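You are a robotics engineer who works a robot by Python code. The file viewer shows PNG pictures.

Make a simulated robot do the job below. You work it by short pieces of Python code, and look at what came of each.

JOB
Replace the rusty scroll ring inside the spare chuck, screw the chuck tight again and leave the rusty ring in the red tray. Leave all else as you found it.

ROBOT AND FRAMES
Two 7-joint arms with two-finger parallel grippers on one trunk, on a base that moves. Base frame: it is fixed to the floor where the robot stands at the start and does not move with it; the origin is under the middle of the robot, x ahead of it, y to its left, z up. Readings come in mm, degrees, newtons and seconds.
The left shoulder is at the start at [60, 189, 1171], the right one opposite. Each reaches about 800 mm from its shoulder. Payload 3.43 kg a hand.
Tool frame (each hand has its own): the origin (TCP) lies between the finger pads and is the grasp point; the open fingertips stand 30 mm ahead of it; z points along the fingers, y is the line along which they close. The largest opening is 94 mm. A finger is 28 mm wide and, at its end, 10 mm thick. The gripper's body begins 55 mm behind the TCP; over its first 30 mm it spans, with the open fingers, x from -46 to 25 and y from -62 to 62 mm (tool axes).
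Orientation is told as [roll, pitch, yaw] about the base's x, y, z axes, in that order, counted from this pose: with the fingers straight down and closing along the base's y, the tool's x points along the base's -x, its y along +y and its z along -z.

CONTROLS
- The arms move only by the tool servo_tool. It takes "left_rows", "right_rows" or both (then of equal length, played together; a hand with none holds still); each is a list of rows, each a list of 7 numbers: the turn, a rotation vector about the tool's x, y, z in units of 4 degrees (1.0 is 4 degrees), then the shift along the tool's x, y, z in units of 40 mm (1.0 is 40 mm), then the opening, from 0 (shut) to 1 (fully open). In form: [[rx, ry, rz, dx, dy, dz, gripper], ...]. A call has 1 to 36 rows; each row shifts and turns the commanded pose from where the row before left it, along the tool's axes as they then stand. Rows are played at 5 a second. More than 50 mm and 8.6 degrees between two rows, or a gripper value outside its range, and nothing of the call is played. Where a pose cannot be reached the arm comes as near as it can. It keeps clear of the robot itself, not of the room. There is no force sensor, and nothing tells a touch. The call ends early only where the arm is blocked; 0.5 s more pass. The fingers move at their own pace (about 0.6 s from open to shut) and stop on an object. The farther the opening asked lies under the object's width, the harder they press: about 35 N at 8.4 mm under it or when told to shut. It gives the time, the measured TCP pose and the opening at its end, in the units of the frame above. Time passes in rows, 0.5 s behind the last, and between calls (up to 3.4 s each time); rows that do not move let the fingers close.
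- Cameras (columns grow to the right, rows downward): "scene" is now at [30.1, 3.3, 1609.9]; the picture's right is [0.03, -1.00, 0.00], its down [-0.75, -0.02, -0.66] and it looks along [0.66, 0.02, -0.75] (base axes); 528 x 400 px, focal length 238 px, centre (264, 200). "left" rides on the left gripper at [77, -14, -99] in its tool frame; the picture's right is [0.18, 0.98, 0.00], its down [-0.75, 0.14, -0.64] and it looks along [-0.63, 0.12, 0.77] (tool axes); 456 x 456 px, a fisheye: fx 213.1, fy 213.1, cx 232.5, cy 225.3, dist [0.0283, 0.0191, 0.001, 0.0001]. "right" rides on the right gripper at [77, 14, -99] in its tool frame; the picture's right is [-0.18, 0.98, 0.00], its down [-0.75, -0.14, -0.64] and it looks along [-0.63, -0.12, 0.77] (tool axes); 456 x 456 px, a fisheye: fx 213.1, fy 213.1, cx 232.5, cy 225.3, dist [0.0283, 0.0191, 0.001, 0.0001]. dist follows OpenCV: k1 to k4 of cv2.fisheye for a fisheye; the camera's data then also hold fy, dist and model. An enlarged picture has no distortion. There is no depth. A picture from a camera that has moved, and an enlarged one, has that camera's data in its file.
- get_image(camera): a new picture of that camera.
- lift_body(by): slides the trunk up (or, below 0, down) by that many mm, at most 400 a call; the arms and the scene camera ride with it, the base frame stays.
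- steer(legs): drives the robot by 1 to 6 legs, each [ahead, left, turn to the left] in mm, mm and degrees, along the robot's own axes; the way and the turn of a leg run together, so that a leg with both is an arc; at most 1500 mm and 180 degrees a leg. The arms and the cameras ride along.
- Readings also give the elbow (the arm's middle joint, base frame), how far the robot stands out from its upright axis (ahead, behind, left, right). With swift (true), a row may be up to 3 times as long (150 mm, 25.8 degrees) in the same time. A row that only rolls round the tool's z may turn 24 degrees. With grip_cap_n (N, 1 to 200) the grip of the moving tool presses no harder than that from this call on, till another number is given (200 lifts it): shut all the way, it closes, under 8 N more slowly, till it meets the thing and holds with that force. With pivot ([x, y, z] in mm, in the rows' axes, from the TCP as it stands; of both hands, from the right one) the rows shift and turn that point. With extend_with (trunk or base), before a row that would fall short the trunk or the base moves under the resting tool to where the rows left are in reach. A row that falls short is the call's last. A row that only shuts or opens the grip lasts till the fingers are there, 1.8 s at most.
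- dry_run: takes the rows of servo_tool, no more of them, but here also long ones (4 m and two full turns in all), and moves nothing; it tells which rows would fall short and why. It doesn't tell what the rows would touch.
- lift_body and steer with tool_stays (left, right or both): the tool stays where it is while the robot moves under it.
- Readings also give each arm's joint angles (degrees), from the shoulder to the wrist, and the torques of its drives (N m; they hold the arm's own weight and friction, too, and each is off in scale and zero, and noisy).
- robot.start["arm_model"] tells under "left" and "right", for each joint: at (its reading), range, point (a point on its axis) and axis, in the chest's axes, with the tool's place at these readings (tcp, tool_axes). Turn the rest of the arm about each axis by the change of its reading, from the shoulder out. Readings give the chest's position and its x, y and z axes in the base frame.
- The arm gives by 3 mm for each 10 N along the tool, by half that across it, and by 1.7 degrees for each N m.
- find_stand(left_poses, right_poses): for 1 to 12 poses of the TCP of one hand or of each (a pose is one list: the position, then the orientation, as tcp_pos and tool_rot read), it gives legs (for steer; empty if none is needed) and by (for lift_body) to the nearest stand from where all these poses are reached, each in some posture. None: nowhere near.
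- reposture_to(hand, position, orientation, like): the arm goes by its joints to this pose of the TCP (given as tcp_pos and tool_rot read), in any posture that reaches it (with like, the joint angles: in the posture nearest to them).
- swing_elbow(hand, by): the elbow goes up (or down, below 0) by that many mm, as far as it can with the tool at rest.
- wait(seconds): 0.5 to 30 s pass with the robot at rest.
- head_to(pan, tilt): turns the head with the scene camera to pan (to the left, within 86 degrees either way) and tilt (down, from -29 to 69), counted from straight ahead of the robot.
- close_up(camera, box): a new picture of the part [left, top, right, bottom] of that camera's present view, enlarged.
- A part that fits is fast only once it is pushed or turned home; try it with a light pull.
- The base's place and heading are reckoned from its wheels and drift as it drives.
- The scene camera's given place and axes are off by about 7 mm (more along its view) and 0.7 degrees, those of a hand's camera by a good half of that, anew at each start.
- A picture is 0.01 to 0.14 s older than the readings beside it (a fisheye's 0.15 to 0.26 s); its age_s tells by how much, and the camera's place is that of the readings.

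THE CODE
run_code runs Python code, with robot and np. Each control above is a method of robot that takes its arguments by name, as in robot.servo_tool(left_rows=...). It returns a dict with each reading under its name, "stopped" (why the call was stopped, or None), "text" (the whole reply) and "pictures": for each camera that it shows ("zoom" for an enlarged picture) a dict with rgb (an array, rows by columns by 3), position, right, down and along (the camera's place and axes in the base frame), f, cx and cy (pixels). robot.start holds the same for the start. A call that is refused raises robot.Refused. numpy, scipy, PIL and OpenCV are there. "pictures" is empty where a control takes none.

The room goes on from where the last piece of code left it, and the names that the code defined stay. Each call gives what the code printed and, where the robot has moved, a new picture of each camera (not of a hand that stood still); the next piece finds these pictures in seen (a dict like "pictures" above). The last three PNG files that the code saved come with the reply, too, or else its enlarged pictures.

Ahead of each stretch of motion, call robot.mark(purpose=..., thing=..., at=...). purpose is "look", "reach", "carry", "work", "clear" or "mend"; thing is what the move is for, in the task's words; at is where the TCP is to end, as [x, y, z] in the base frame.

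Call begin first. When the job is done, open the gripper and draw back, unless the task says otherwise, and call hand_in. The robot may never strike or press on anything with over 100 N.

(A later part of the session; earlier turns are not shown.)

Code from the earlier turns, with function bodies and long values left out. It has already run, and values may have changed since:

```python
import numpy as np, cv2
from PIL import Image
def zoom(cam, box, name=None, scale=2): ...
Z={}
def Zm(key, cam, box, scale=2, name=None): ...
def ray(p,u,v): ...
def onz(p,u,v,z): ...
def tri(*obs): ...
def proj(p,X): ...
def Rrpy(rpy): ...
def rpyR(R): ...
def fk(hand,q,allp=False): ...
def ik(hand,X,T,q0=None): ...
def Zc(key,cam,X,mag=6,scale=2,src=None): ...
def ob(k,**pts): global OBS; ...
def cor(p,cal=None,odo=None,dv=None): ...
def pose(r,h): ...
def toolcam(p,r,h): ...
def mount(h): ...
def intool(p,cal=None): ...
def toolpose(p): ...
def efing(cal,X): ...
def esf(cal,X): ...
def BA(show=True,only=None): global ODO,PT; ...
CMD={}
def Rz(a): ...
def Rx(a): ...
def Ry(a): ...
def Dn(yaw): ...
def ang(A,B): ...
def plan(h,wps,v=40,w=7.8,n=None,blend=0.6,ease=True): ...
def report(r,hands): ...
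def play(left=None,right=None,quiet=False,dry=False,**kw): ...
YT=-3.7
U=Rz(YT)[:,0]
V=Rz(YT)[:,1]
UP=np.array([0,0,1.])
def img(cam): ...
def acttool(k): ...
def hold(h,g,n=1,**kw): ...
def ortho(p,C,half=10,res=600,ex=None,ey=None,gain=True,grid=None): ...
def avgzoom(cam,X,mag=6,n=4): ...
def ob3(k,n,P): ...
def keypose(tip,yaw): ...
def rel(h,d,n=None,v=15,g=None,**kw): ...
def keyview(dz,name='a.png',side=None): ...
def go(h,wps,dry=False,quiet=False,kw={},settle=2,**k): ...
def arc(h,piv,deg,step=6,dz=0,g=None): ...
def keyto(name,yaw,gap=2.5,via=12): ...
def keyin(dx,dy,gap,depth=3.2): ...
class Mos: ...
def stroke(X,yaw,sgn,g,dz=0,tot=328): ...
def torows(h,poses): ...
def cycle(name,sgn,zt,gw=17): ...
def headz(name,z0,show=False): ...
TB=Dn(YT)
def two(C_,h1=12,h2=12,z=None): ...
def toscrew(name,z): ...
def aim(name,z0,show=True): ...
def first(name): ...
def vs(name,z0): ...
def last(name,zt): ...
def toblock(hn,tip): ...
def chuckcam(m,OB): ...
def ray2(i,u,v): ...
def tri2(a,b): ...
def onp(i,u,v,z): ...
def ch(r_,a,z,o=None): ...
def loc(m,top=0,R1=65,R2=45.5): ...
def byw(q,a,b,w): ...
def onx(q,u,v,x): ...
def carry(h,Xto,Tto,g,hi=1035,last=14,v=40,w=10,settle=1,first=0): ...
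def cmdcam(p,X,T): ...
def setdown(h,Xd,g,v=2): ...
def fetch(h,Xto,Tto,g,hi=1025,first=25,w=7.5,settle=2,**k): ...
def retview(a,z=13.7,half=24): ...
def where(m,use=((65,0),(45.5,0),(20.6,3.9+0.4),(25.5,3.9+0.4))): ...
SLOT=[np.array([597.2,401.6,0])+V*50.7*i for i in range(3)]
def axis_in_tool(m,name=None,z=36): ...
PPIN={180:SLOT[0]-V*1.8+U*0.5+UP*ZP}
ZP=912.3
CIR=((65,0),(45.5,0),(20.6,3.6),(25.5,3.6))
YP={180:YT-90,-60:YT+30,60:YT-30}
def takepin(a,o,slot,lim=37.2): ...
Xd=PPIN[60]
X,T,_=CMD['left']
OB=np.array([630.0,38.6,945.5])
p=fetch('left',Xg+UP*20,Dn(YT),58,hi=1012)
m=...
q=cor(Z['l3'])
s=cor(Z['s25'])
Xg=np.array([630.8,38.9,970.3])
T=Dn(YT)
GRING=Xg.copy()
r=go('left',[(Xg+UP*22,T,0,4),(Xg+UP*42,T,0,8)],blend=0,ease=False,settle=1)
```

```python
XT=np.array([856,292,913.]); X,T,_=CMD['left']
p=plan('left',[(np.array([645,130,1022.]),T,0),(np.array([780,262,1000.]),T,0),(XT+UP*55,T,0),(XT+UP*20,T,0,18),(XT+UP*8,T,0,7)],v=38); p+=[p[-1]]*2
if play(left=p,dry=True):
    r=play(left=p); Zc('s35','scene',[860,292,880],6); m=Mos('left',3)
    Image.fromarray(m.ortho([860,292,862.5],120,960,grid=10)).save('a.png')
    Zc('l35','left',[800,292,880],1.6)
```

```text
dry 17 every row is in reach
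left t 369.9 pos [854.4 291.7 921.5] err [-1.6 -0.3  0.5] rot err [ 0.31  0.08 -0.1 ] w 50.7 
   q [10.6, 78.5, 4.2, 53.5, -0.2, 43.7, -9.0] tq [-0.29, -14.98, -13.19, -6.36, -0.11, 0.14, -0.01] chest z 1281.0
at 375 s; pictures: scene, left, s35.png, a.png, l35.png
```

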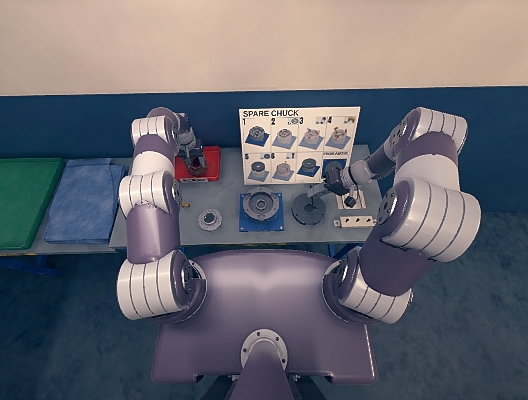

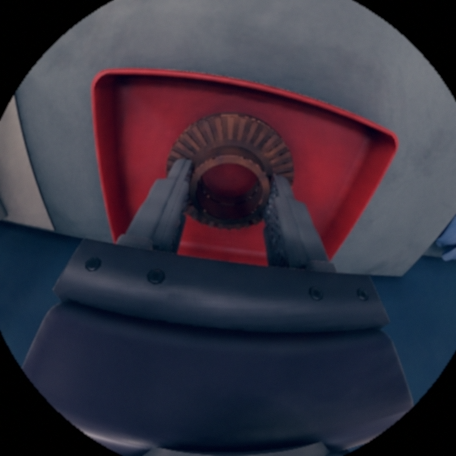

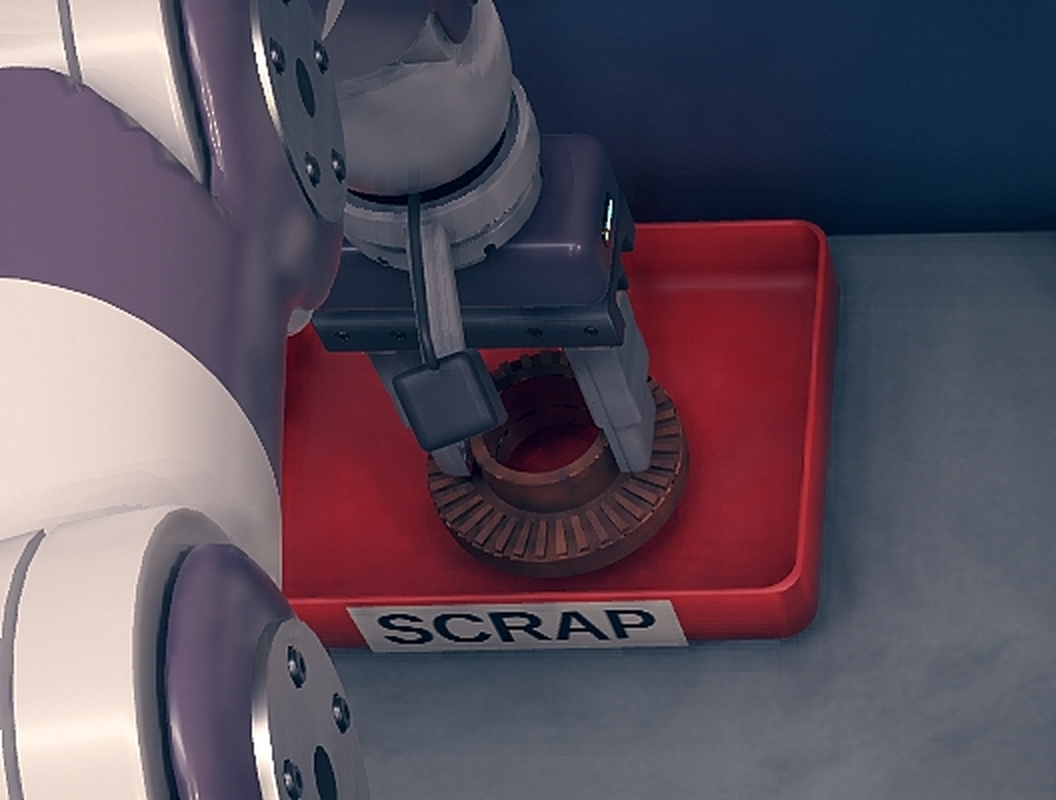

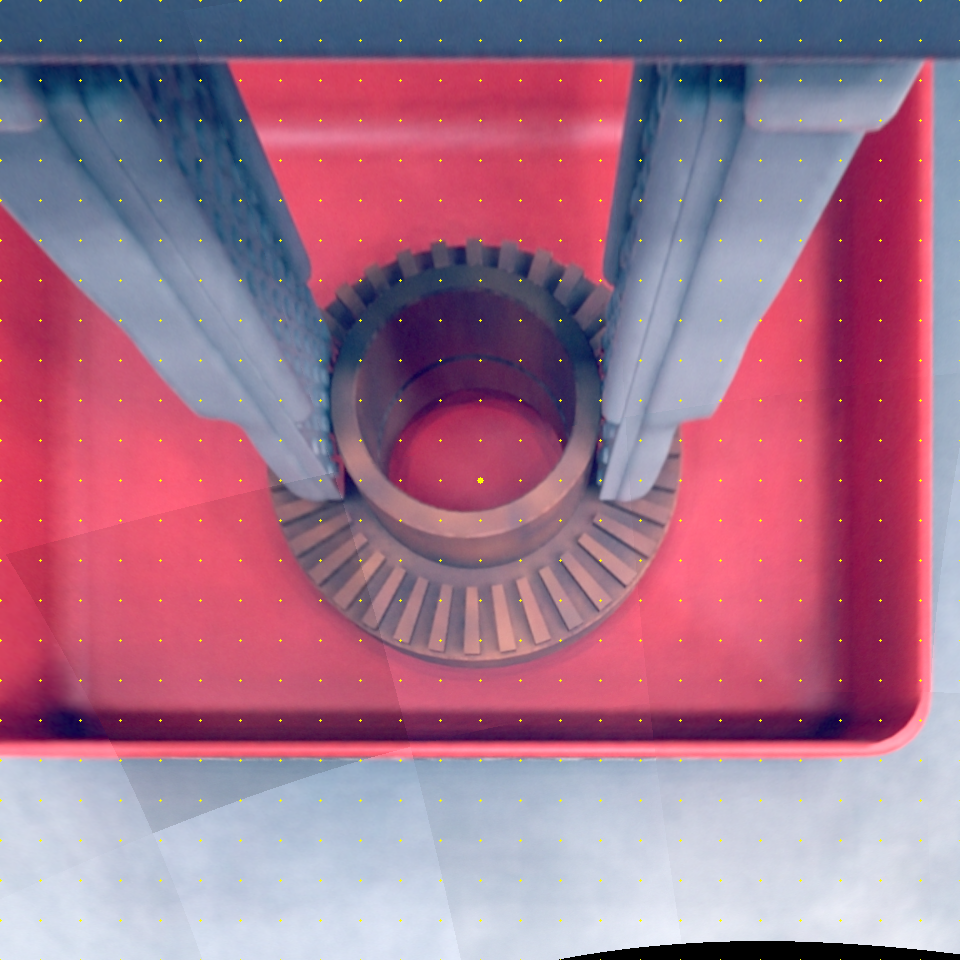

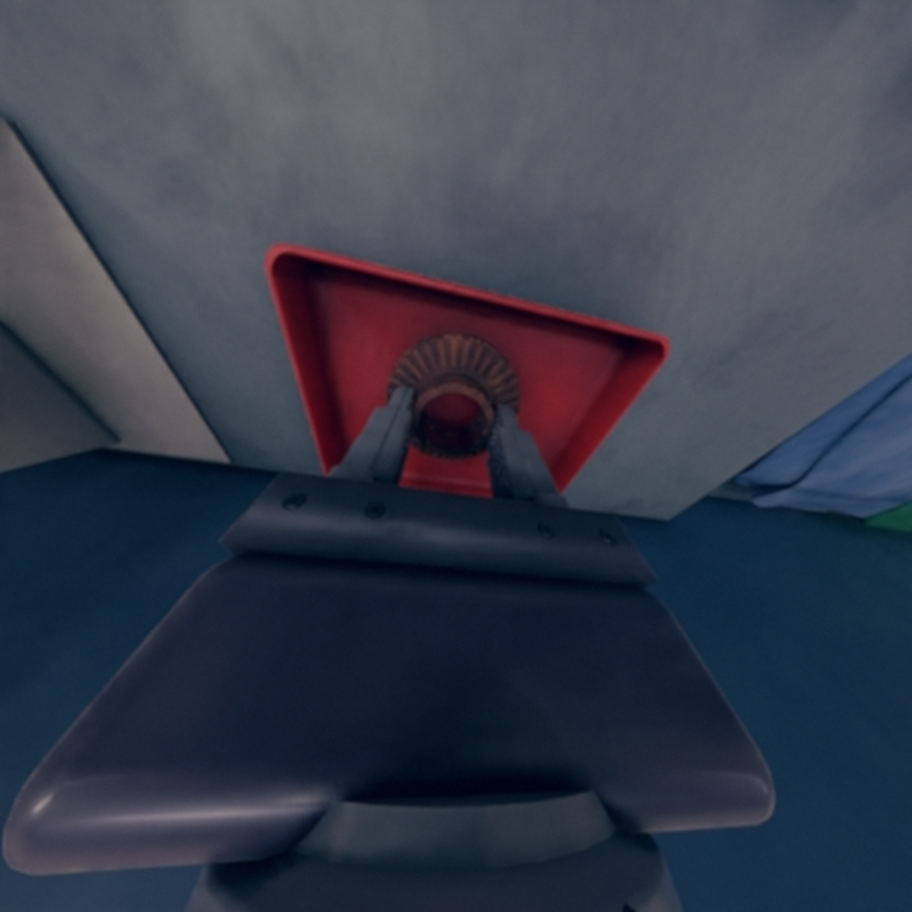

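```python
XT=np.array([859,292,912.5])
r=go('left',[(XT,None,0,2.5)],blend=0,ease=False,settle=0)
for k in range(3):
    if r['left_joint torques'][1]>-13.6: break
    XT=XT-UP*1.5; r=go('left',[(XT,None,0,2)],blend=0,ease=False,settle=0)
assert r['left_joint torques'][1]>-13.6
NR=np.array([611.3,237.0,889.3]); Xg=NR+UP*20.5
robot.mark(purpose='reach',thing='new scroll ring',at=Xg.tolist())
r=hold('left',62)
p=plan('left',[(XT+UP*30,TB,62,20),(np.array([780,275,975.]),TB,62),(np.array([650,245,965.]),TB,62),(Xg+UP*35,TB,62,25),(Xg+UP*18,TB,62,8)],v=40); p+=[p[-1]]*2
def ringfit(m,C_):
    out=[]
    for R_ in (20.6,25.3):
        c,Ra,sd,n=m.circle(C_,R_,3,angs=np.arange(0,360,3),sign=1 if R_<22 else -1); cam=m.cam0(); o=cam+(c-cam)*R_/Ra; print('  ',R_,c,Ra,o,n); out.append(o)
    return out
if play(left=p,dry=True):
    r=play(left=p); m=Mos('left'); ringfit(m,NR)
    Image.fromarray(m.ortho(NR,55,880,grid=5,circles=(20.6,25.5))).save('a.png'); Zc('s36','scene',[800,280,880],4)
```

```text
left t 379.0 pos [857.7 290.8 912.8] err [-1.3 -1.2  0.3] rot err [ 0.21  0.19 -0.1 ] w 50.7 
   q [10.5, 81.0, 3.4, 50.9, -0.2, 44.7, -8.9] tq [-0.14, -15.36, -13.09, -6.33, -0.08, 0.01, -0.06] chest z 1281.0
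left t 379.7 pos [856.8 290.  911.9] err [-2.2 -2.   0.9] rot err [ 0.21  0.19 -0.1 ] w 50.7 
   q [10.5, 81.2, 3.4, 50.8, -0.2, 44.6, -8.9] tq [-0.6, -14.31, -13.13, -6.43, -0.13, 0.19, -0.01] chest z 1281.0
left t 380.0 pos [857.3 290.  911.7] err [-1.7 -2.   2.2] rot err [ 0.31  0.08 -0.1 ] w 50.7 
   q [10.5, 81.4, 3.3, 50.5, -0.2, 44.7, -8.8] tq [0.08, -13.08, -11.94, -5.74, -0.12, -0.13, -0.09] chest z 1281.1
left t 380.8 pos [857.2 291.5 910.3] err [-1.8 -0.5  0.8] rot err [ 0.31  0.08 -0.1 ] w 61.6 
   q [10.5, 81.8, 3.2, 50.2, -0.2, 44.8, -8.9] tq [0.11, -12.81, -10.85, -4.96, -0.08, 0.14, -0.07] chest z 1282.3
dry 15 every row is in reach
left t 384.2 pos [609.1 235.6 928.7] err [-2.2 -1.4  0.9] rot err [ 0.31  0.08 -0.1 ] w 61.6 
   q [4.1, 40.3, 36.2, 106.9, 2.7, -3.5, -5.4] tq [-0.12, -7.86, -6.87, -0.16, -0.04, 0.07, -0.02] chest z 1282.6
   20.6 [612.16 237.79 889.3 ] 20.354493870541155 [613.01 237.87 887.71] 99
   25.3 [612.6 237.8 889.3] 24.77732026907477 [614.09 237.95 886.53] 87
at 387 s; pictures: scene, left, a.png, s36.png
```

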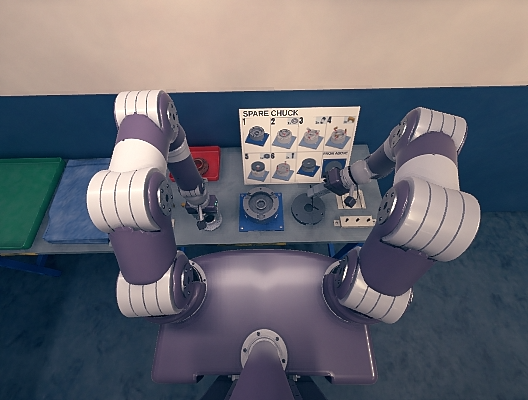

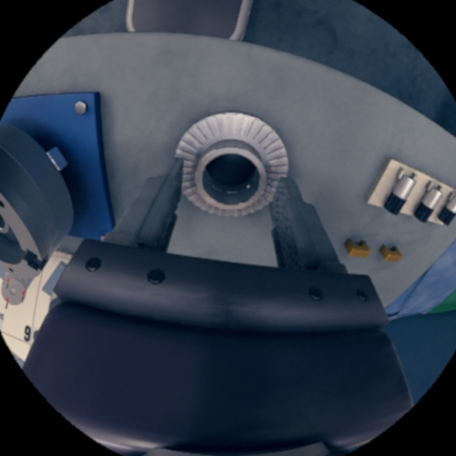

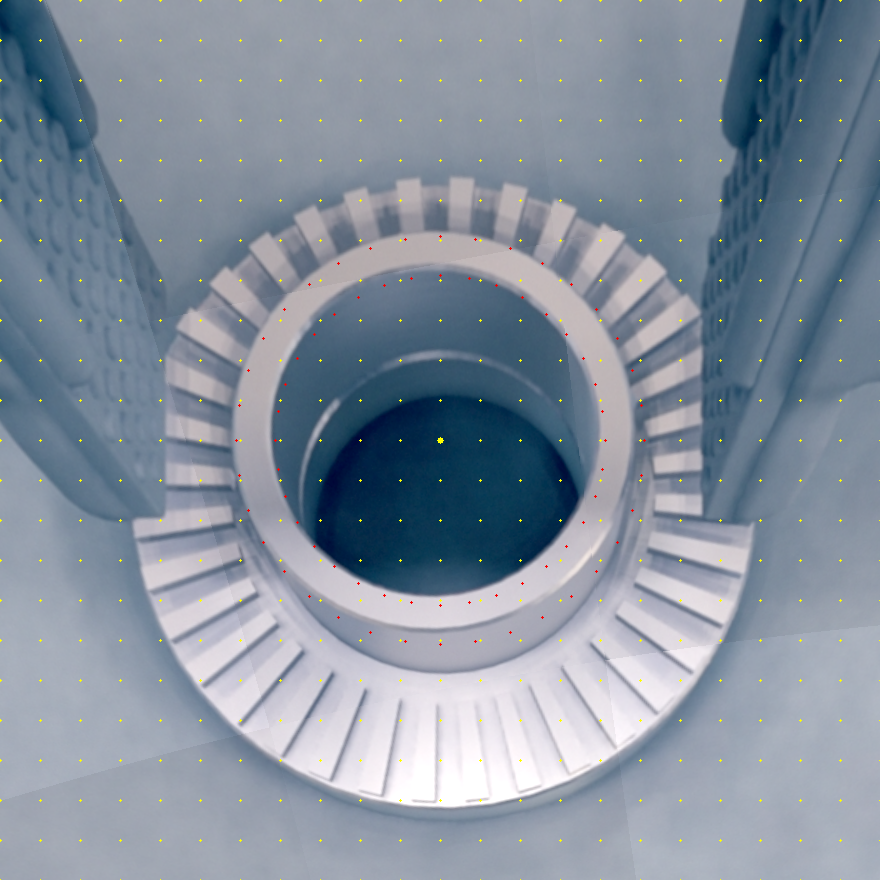

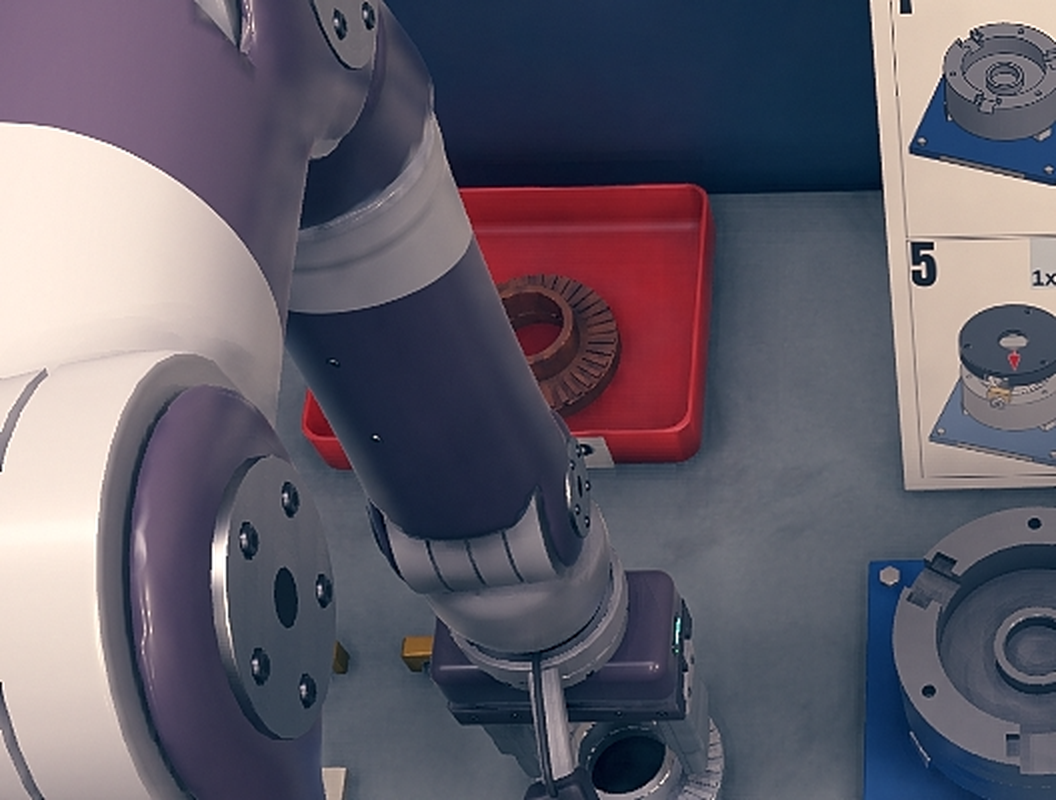

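```python
Xg=np.array([613.3,237.9,907.8]); T=Dn(YT+5)
r=go('left',[(Xg+UP*10,T,58,5),(Xg,T,57,4)],blend=0,ease=False,settle=0)
r=hold('left',0); assert 48<r['left_gripper_width']<52
robot.mark(purpose='carry',thing='new scroll ring, into the chuck',at=GRING.tolist())
Xh=GRING+UP*35
p=plan('left',[(Xg+UP*12,T,0,8),(Xg+[2,-15,80],T,0,30),(np.array([620,170,1018.]),Dn(YT+3),0,32),(Xh+[0,15,14],TB,0,32),(Xh,TB,0,7)],blend=0.6); p+=[p[-1]]*2
print(np.array([a[0] for a in p]))
if play(left=p,dry=True):
    r=play(left=p); m=Mos('left'); o=where(m,CIR[:1]); print(o)
    X,T,_=CMD['left']; f=ringfit(m,X-UP*20.3)
    Image.fromarray(m.ortho(o,70,980,grid=5,circles=(45.5,65))).save('a.png'); Zc('r37','right',OB+UP*10,4)
```

```text
left t 392.7 pos [611.6 236.5 909.4] err [-1.7 -1.4  1.6] rot err [ 0.2  0.2 -0.1] w 57.1 
   q [4.2, 44.0, 37.1, 103.3, 3.5, -4.2, -1.4] tq [0.09, -8.07, -6.93, -0.41, -0.09, 0.17, -0.05] chest z 1282.6
left t 393.7 pos [611.  237.2 909.2] err [-2.3 -0.7  1.4] rot err [ 0.2  0.1 -0. ] w 49.8 
   q [4.2, 43.4, 38.0, 103.0, 2.3, -4.4, -0.1] tq [-0.33, -8.49, -7.09, 0.07, 0.05, 0.01, -0.21] chest z 1282.5
[[ 613.3   237.86  910.54]
 [ 613.41  237.07  920.38]
 [ 613.95  233.05  941.46]
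 [ 614.84  225.93  968.95]
 [ 616.35  210.72  992.16]
 [ 618.65  185.3  1008.2 ]
 [ 621.29  156.2  1016.83]
 [ 624.17  125.18 1018.47]
 [ 627.07   93.93 1018.83]
 [ 629.62   65.9  1018.54]
 [ 630.7    51.15 1015.7 ]
 [ 630.8    45.21 1011.18]
 [ 630.8    40.58 1006.87]
 [ 630.8    38.9  1005.3 ]
 [ 630.8    38.9  1005.3 ]
 [ 630.8    38.9  1005.3 ]]
dry 16 every row is in reach
left t 397.0 pos [ 628.3   38.3 1005.8] err [-2.5 -0.6  0.5] rot err [0.11 0.09 0.2 ] w 49.8 
   q [-28.7, 37.6, 21.3, 103.8, -0.3, 17.3, 30.6] tq [0.01, -10.89, -10.01, -3.24, -0.07, 0.08, -0.08] chest z 1282.0
   65 [630.94  39.34 944.92] 80
[630.94  39.34 944.92]
   20.6 [629.69  39.04 985.  ] 20.442508554072468 [630.22  39.08 984.13] 105
   25.3 [629.72  38.94 985.  ] 25.314018825095477 [629.68  38.94 985.06] 76
at 402 s; pictures: scene, left, a.png, r37.png
```

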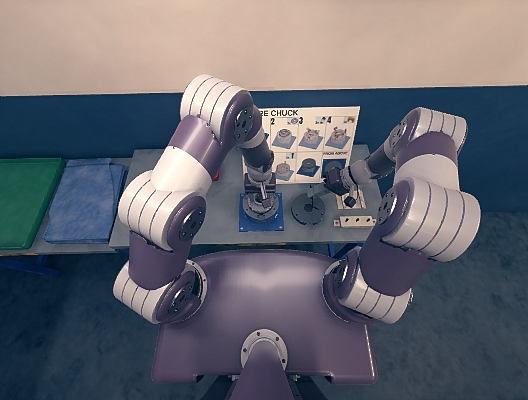

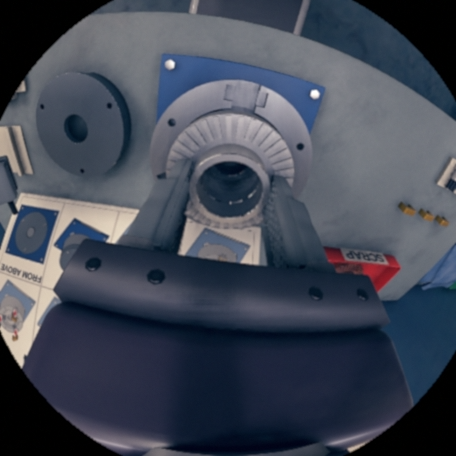

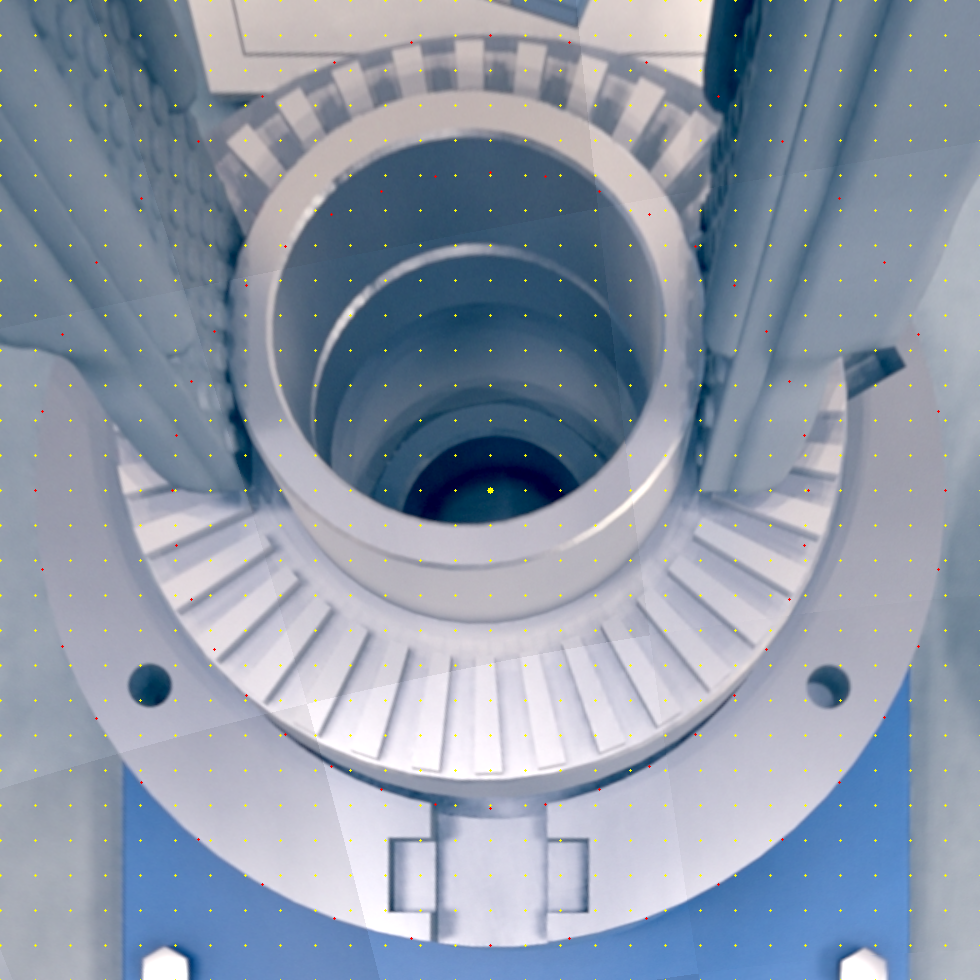

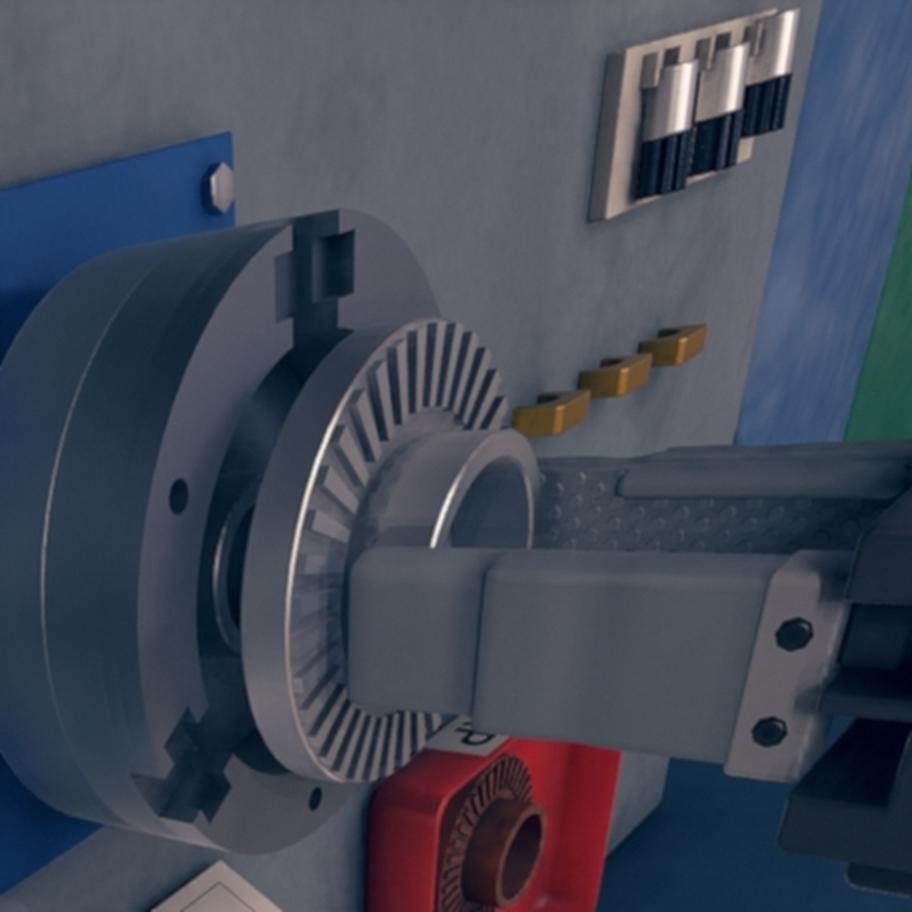

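```python
X,T,_=CMD['left']; Xa=X+[0.9,0.3,0]
r=go('left',[(Xa-UP*6,T,0,4),(Xa-UP*17,T,0,3)],blend=0,ease=False,settle=1)
m=Mos('left'); o=where(m,CIR[:1]); X,T,_=CMD['left']; f=ringfit(m,X-UP*21)
Image.fromarray(m.ortho(o,70,980,grid=5,circles=(45.5,65))).save('a.png'); Zc('r38','right',OB+UP*10,4)
```

```text
left t 407.2 pos [627.9  38.5 988.9] err [-3.8 -0.7  0.6] rot err [0.11 0.09 0.2 ] w 49.8 
   q [-28.6, 40.1, 22.2, 102.3, -0.3, 15.4, 30.5] tq [0.29, -10.98, -9.97, -3.3, -0.05, 0.04, -0.05] chest z 1282.0
   65 [631.21  39.22 945.12] 85
   20.6 [630.95  39.36 967.3 ] 20.579943493016536 [631.02  39.37 967.19] 112
   25.3 [631.    39.28 967.3 ] 25.445425150652323 [630.6   39.25 967.95] 77
at 413 s; pictures: scene, left, a.png, r38.png
```

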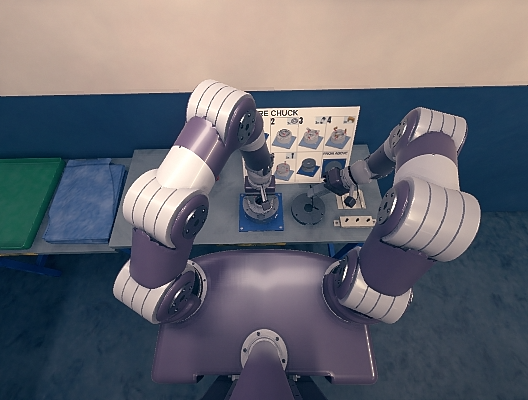

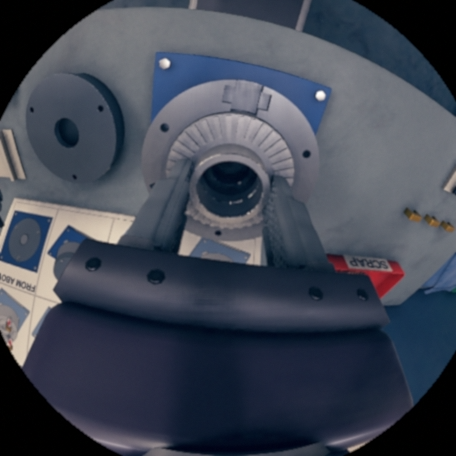

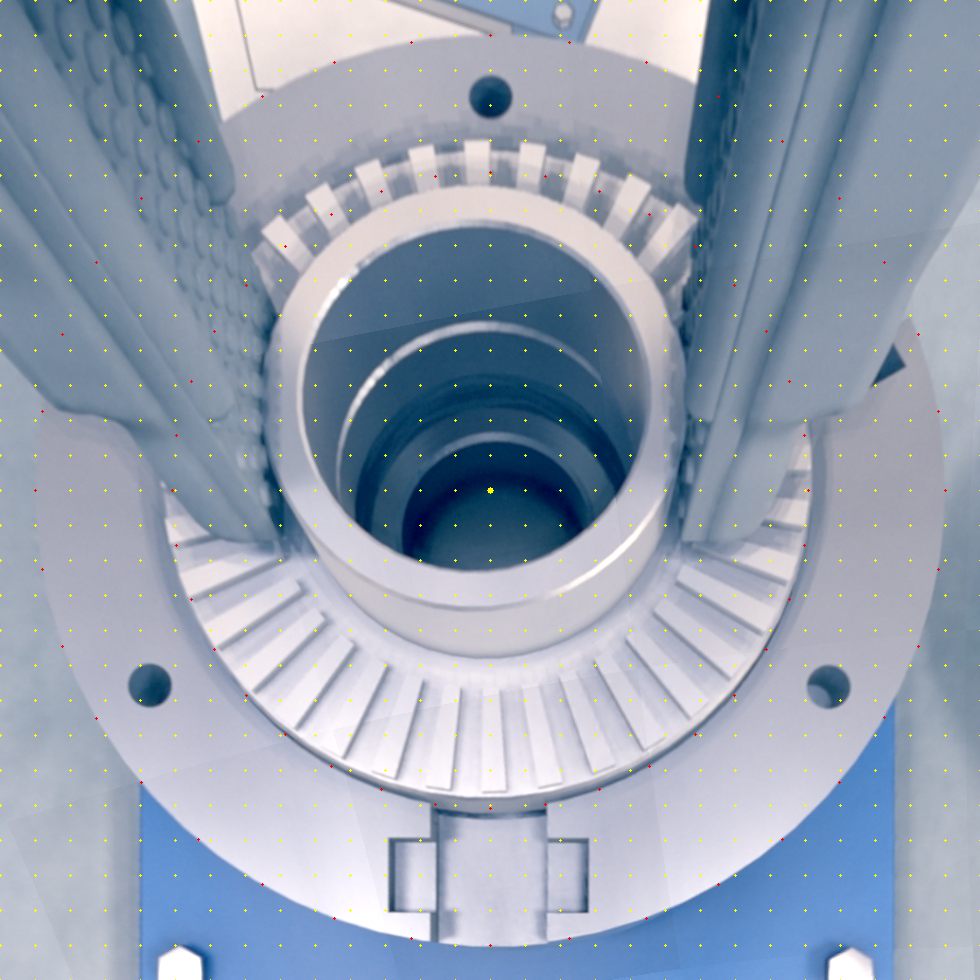

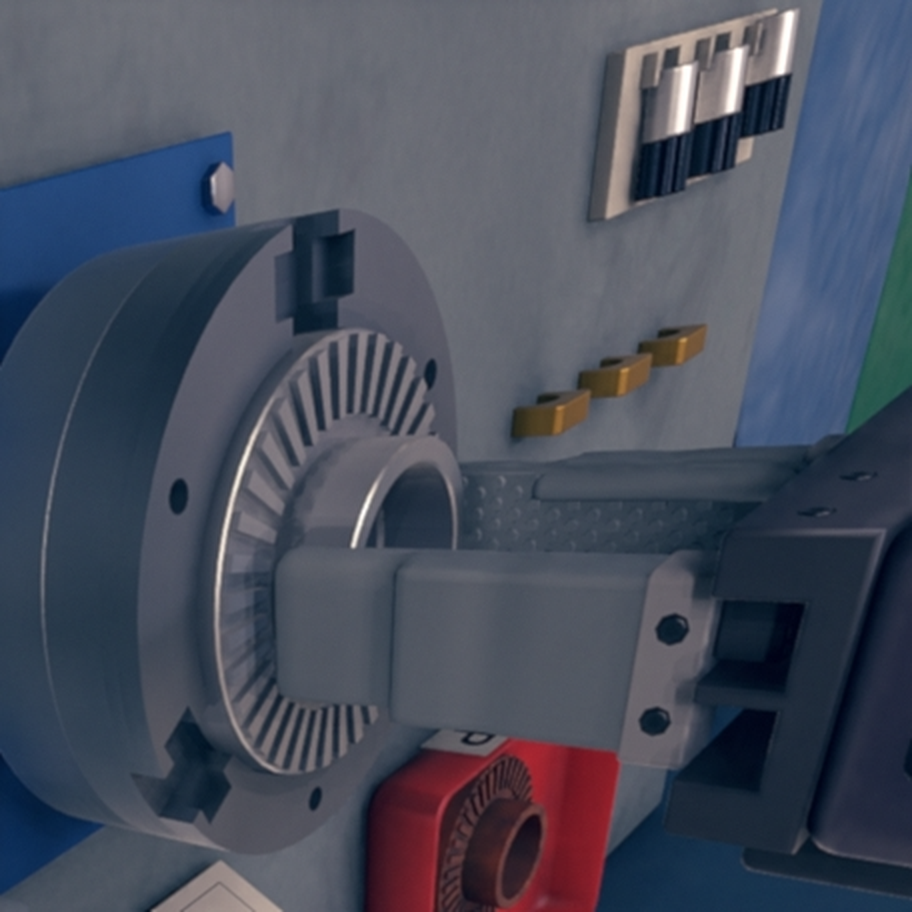

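```python
X,T,_=CMD['left']; Xa=X+[0.3,-0.1,0]
r=go('left',[(Xa-UP*7.5,T,0,2.5)],blend=0,ease=False,settle=0)
assert r['left_joint torques'][1]<-9.3
r=go('left',[(Xa-UP*21,T,0,3)],blend=0,ease=False,settle=1)
m=Mos('left'); o=where(m,CIR[:2]); X,T,_=CMD['left']; f=ringfit(m,X-UP*21); print('hub top over body',f[0]-o)
Image.fromarray(m.ortho(o,70,980,grid=5,circles=(45.5,65))).save('a.png'); Zc('r39','right',OB+UP*10,4)
```

```text
left t 417.6 pos [629.6  37.1 980.9] err [-2.4 -2.   0.1] rot err [0.11 0.09 0.2 ] w 49.8 
   q [-28.5, 41.5, 22.4, 101.3, -0.3, 14.8, 30.4] tq [-0.08, -10.7, -10.49, -3.29, -0.06, -0.03, -0.04] chest z 1282.0
left t 419.0 pos [628.5  38.2 972. ] err [-3.5 -0.9  4.7] rot err [0.11 0.09 0.2 ] w 49.8 
   q [-28.6, 43.2, 22.8, 100.2, -0.3, 13.9, 30.5] tq [-0.9, -9.13, -8.55, -3.54, 0.12, -0.56, -0.11] chest z 1283.4
   65 [630.95  39.73 942.43] 84
   45.5 [630.84  39.73 942.56] 79
   20.6 [631.12  39.2  946.3 ] 20.68197524092958 [630.85  39.17 946.75] 107
   25.3 [631.61  39.32 946.3 ] 25.190143074789592 [631.91  39.35 945.8 ] 80
hub top over body [-0.05 -0.55  4.26]
at 425 s; pictures: scene, left, a.png, r39.png
```

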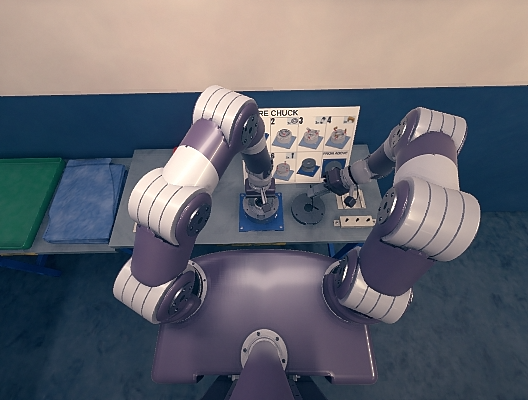

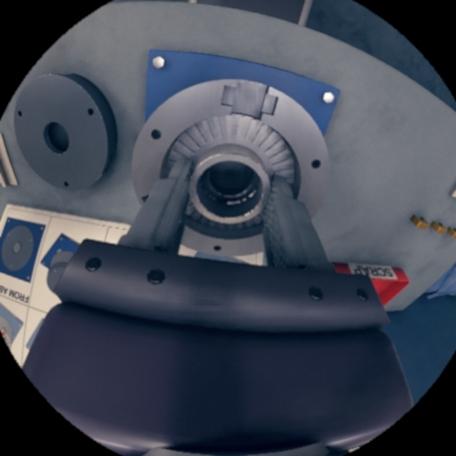

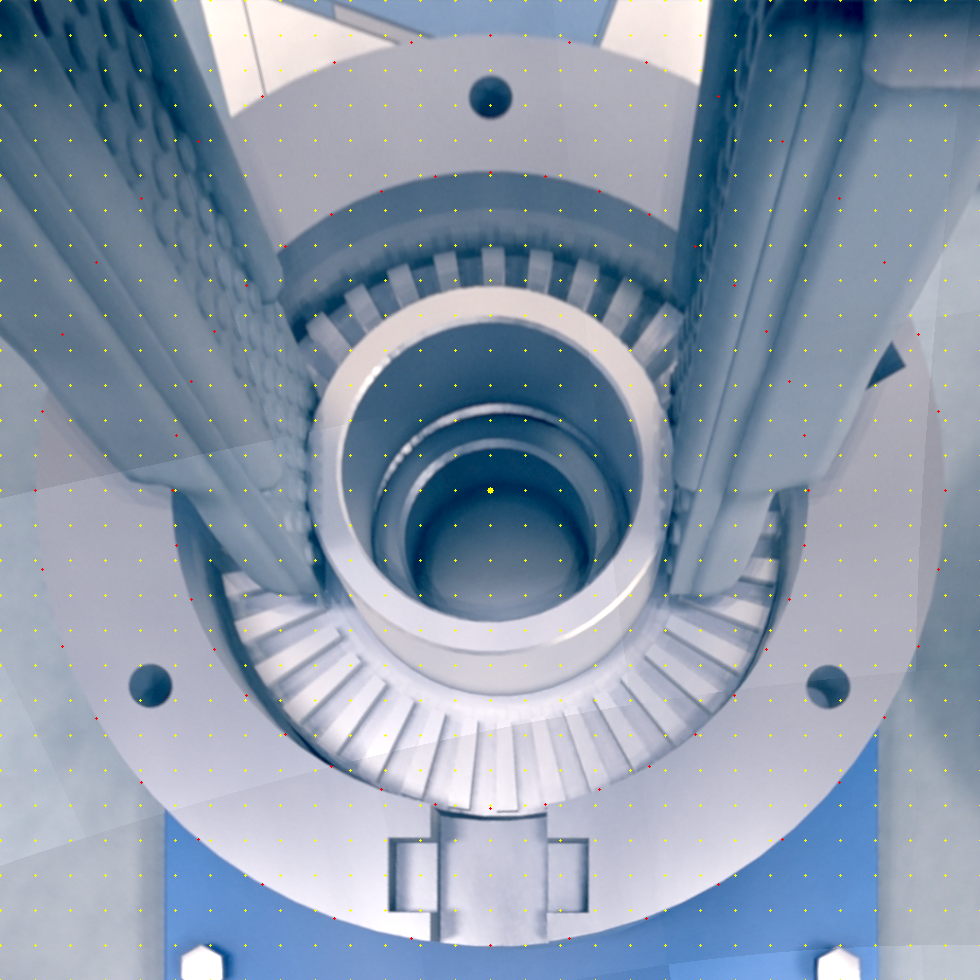

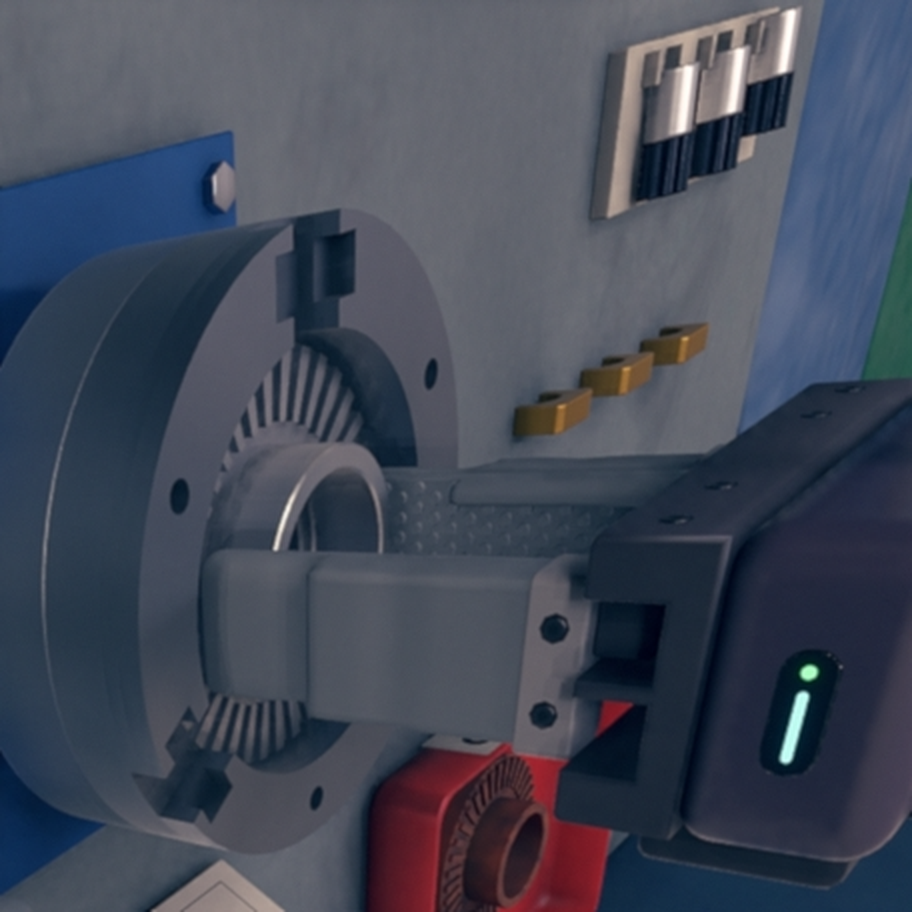

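```python
X,T,_=CMD['left']
robot.mark(purpose='reach',thing='front pinion, in the rack',at=(PPIN[180]).tolist())
r=play(left=[(X+UP*2.5,T,0),(X+UP*2.5,T,57)],quiet=True)
YR={180:YT-90,-60:YT-90,60:YT+90}
def topin(a,**k):
    Xg=PPIN[a]*[1,1,0]+UP*911.7
    p=fetch('left',Xg+UP*9,Dn(YR[a]),47,hi=1012,**k)
    if play(left=p,dry=True):
        r=play(left=p); m=Mos('left')
        Image.fromarray(m.ortho([0,0,45],30,900,ex=[1,0,0],ey=[0,-1,0],base=False,grid=2)).save('a.png')
        Image.fromarray(m.ortho(Xg*[1,1,0]+UP*865.8,60,840,grid=5)).save('b.png')
topin(180,first=32)
```

```text
dry 19 every row is in reach
left t 430.1 pos [596.6 399.4 922.5] err [-0.98 -0.37  1.8 ] rot err [-0.1   0.01  0.1 ] w 46.4 
   q [35.6, 48.3, 25.6, 106.5, -22.2, -0.4, -101.9] tq [-0.53, -9.01, -7.27, -0.61, -0.03, 0.08, 0.0] chest z 1281.4
at 435 s; pictures: scene, left, a.png, b.png
```

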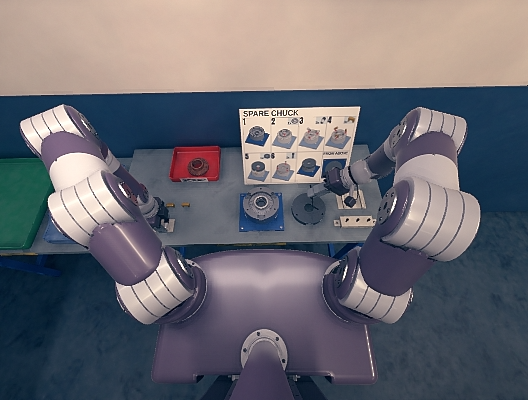

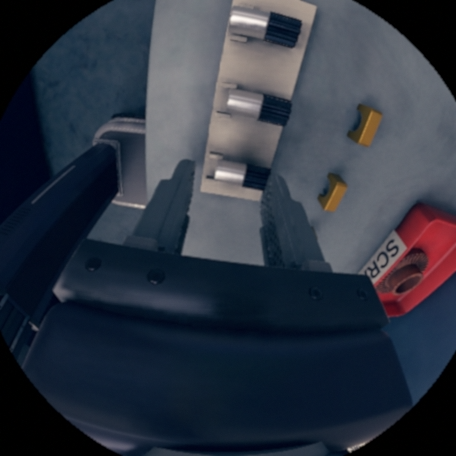

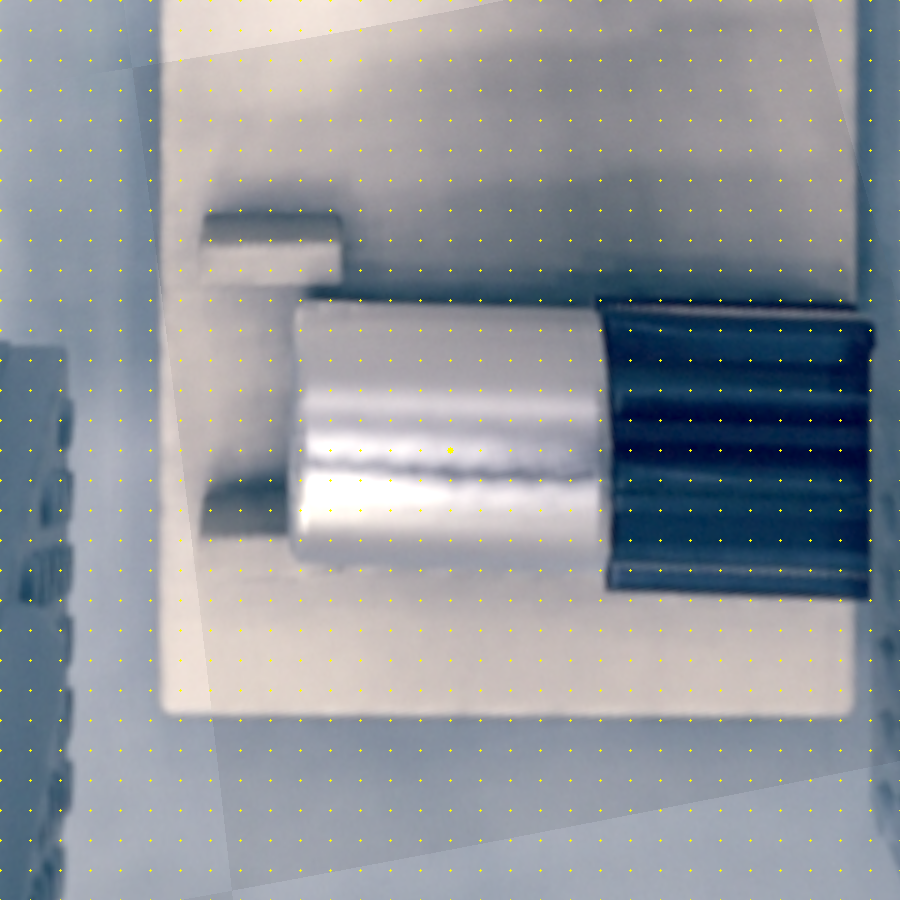

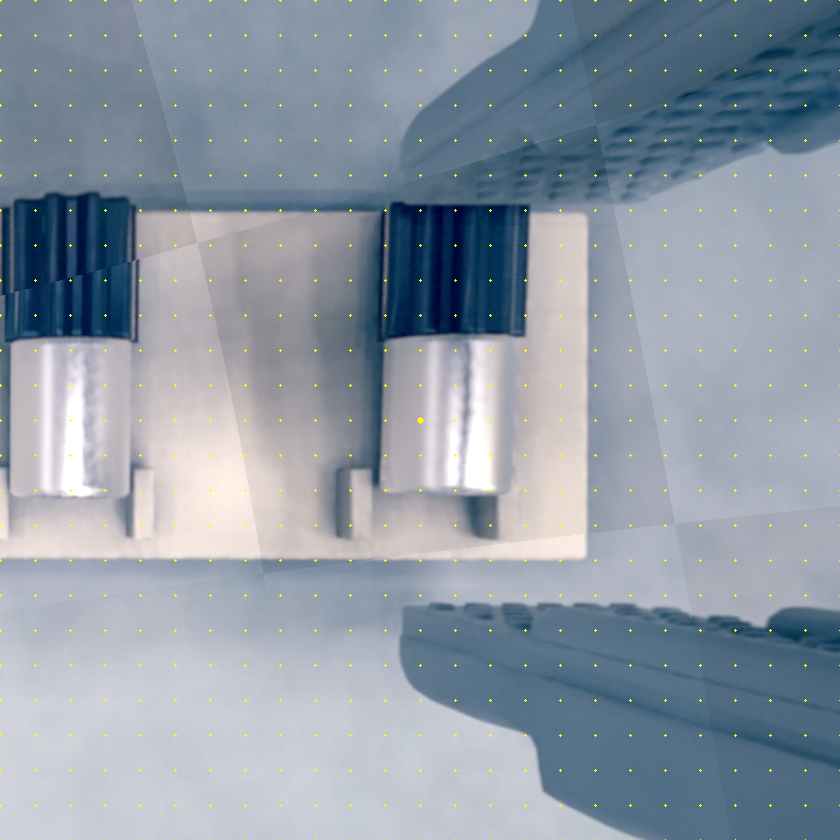

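```python
OB=np.array([629.8,38.9,945.5])
def grabpin(a,du,dv,z=911.2):
    X,T,_=CMD['left']; Xg=(X+U*du+V*dv)*[1,1,0]+UP*z
    p=plan('left',[(Xg+UP*7,T,47,6),(Xg,T,46,4)],blend=0,ease=False)
    r=play(left=p+[(Xg,T,0)],grip_cap_n=20); assert 36<r['left_gripper_width']<41
    Xh=ch(45.6,a,35+15); robot.mark(purpose='carry',thing='pinion, into its slot in the chuck',at=(Xh-UP*15).tolist())
    p=carry('left',Xh,Dn(YP[a]),0,hi=1016,w=7.5,v=34,settle=2,first=16,last=6)
    assert play(left=p,dry=True)
    r=play(left=p); return pinview(a)
def pinview(a,name='a.png'):
    m=Mos('left'); o=where(m,CIR[:2]); X,T,_=CMD['left']; e=Rz(YT+a); d=e.T@(X-o); print('TCP rel: radial, tangential, height',d, 'radial in tool',T.T@e[:,0])
    c,Ra,sd,n=m.circle(o+UP*3.8,20.6,2,angs=np.arange(0,360,5),sign=1); print('hub off',e.T@(c-o),Ra,n)
    Image.fromarray(m.ortho([0,0,36],26,780,ex=[1,0,0],ey=[0,-1,0],base=False,grid=2)).save(name); return o,d
o,d=grabpin(180,9.2,0)
```

```text
left t 440.8 pos [605.3 397.6 910.8] err [-1.46 -1.58 -0.4 ] rot err [0.11 0.19 0.2 ] w 37.4 
   q [34.3, 49.9, 26.7, 102.9, -22.2, 0.6, -100.5] tq [-0.13, -8.87, -7.49, -0.51, -0.07, 0.04, -0.05] chest z 1281.3
dry 19 every row is in reach
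left t 445.3 pos [581.8  42.4 996.9] err [-2.5   0.56  1.4 ] rot err [0.01 0.1  0.1 ] w 37.4 
   q [-32.6, 39.4, 15.8, 116.5, -0.5, 8.3, -55.4] tq [-0.11, -8.92, -7.56, -1.37, -0.19, 0.1, 0.03] chest z 1279.8
   65 [630.32  37.09 944.8 ] 90
   45.5 [630.31  37.2  944.95] 81
TCP rel: radial, tangential, height [46.23 -1.72 50.63] radial in tool [-0. -1.  0.]
hub off [-0.51  0.26  3.8 ] 20.61552773542465 43
at 447 s; pictures: scene, left, a.png
```

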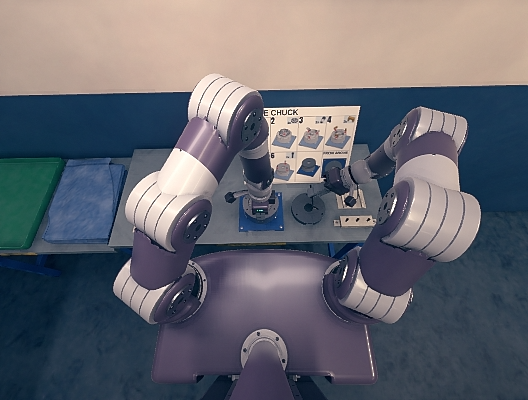

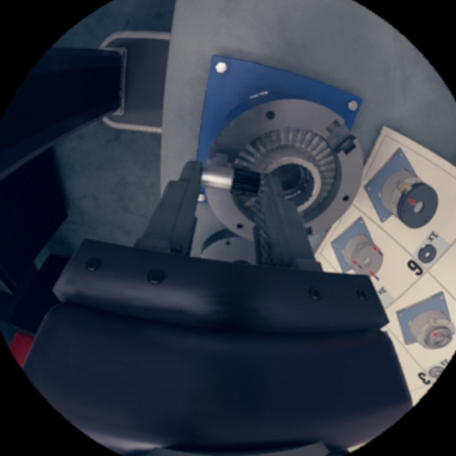

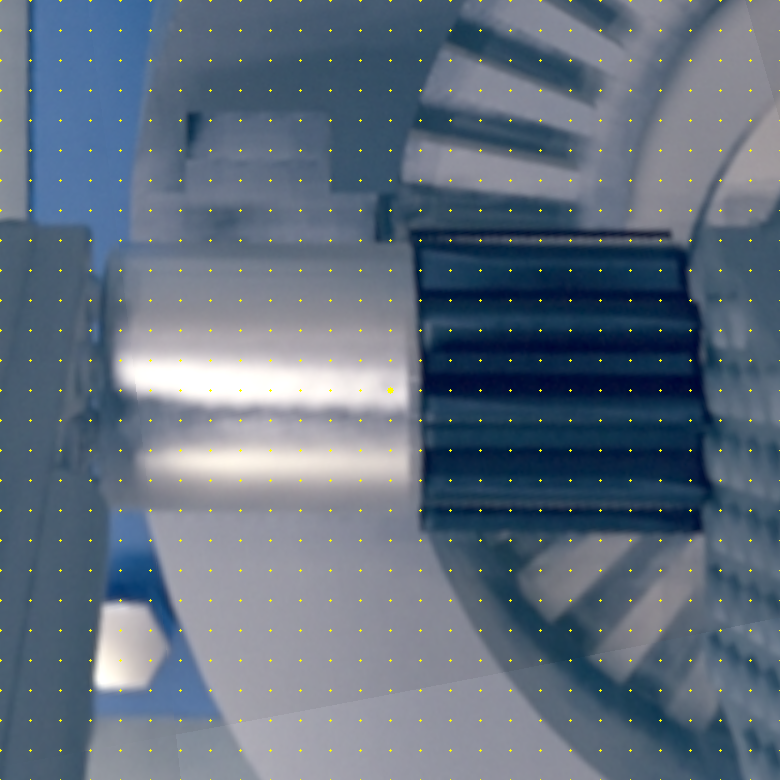

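```python
def nudge(a,dr,dt,dz,settle=2,v=3,first=0.3):
    X,T,g=CMD['left']; e=Rz(YT+a); Xa=X+e@[dr,dt,0]
    return go('left',[(Xa+UP*dz*first,T,g,v),(Xa+UP*dz,T,g,v)],blend=0,ease=False,settle=settle)
r=nudge(180,-0.65,3.0,-3.5); o,d=pinview(180)
```

```text
left t 451.5 pos [582.5  37.9 991.7] err [-2.25 -0.91 -0.3 ] rot err [0.01 0.1  0.1 ] w 37.4 
   q [-33.0, 40.2, 15.9, 115.7, -0.6, 8.2, -54.8] tq [-0.18, -8.81, -7.47, -1.58, -0.05, 0.17, -0.06] chest z 1279.8
   65 [630.5   37.46 945.59] 91
   45.5 [630.5   37.54 945.68] 77
TCP rel: radial, tangential, height [45.74  1.65 46.37] radial in tool [-0. -1.  0.]
hub off [-0.44  0.39  3.8 ] 20.643554298431585 46
at 453 s; pictures: scene, left, a.png
```

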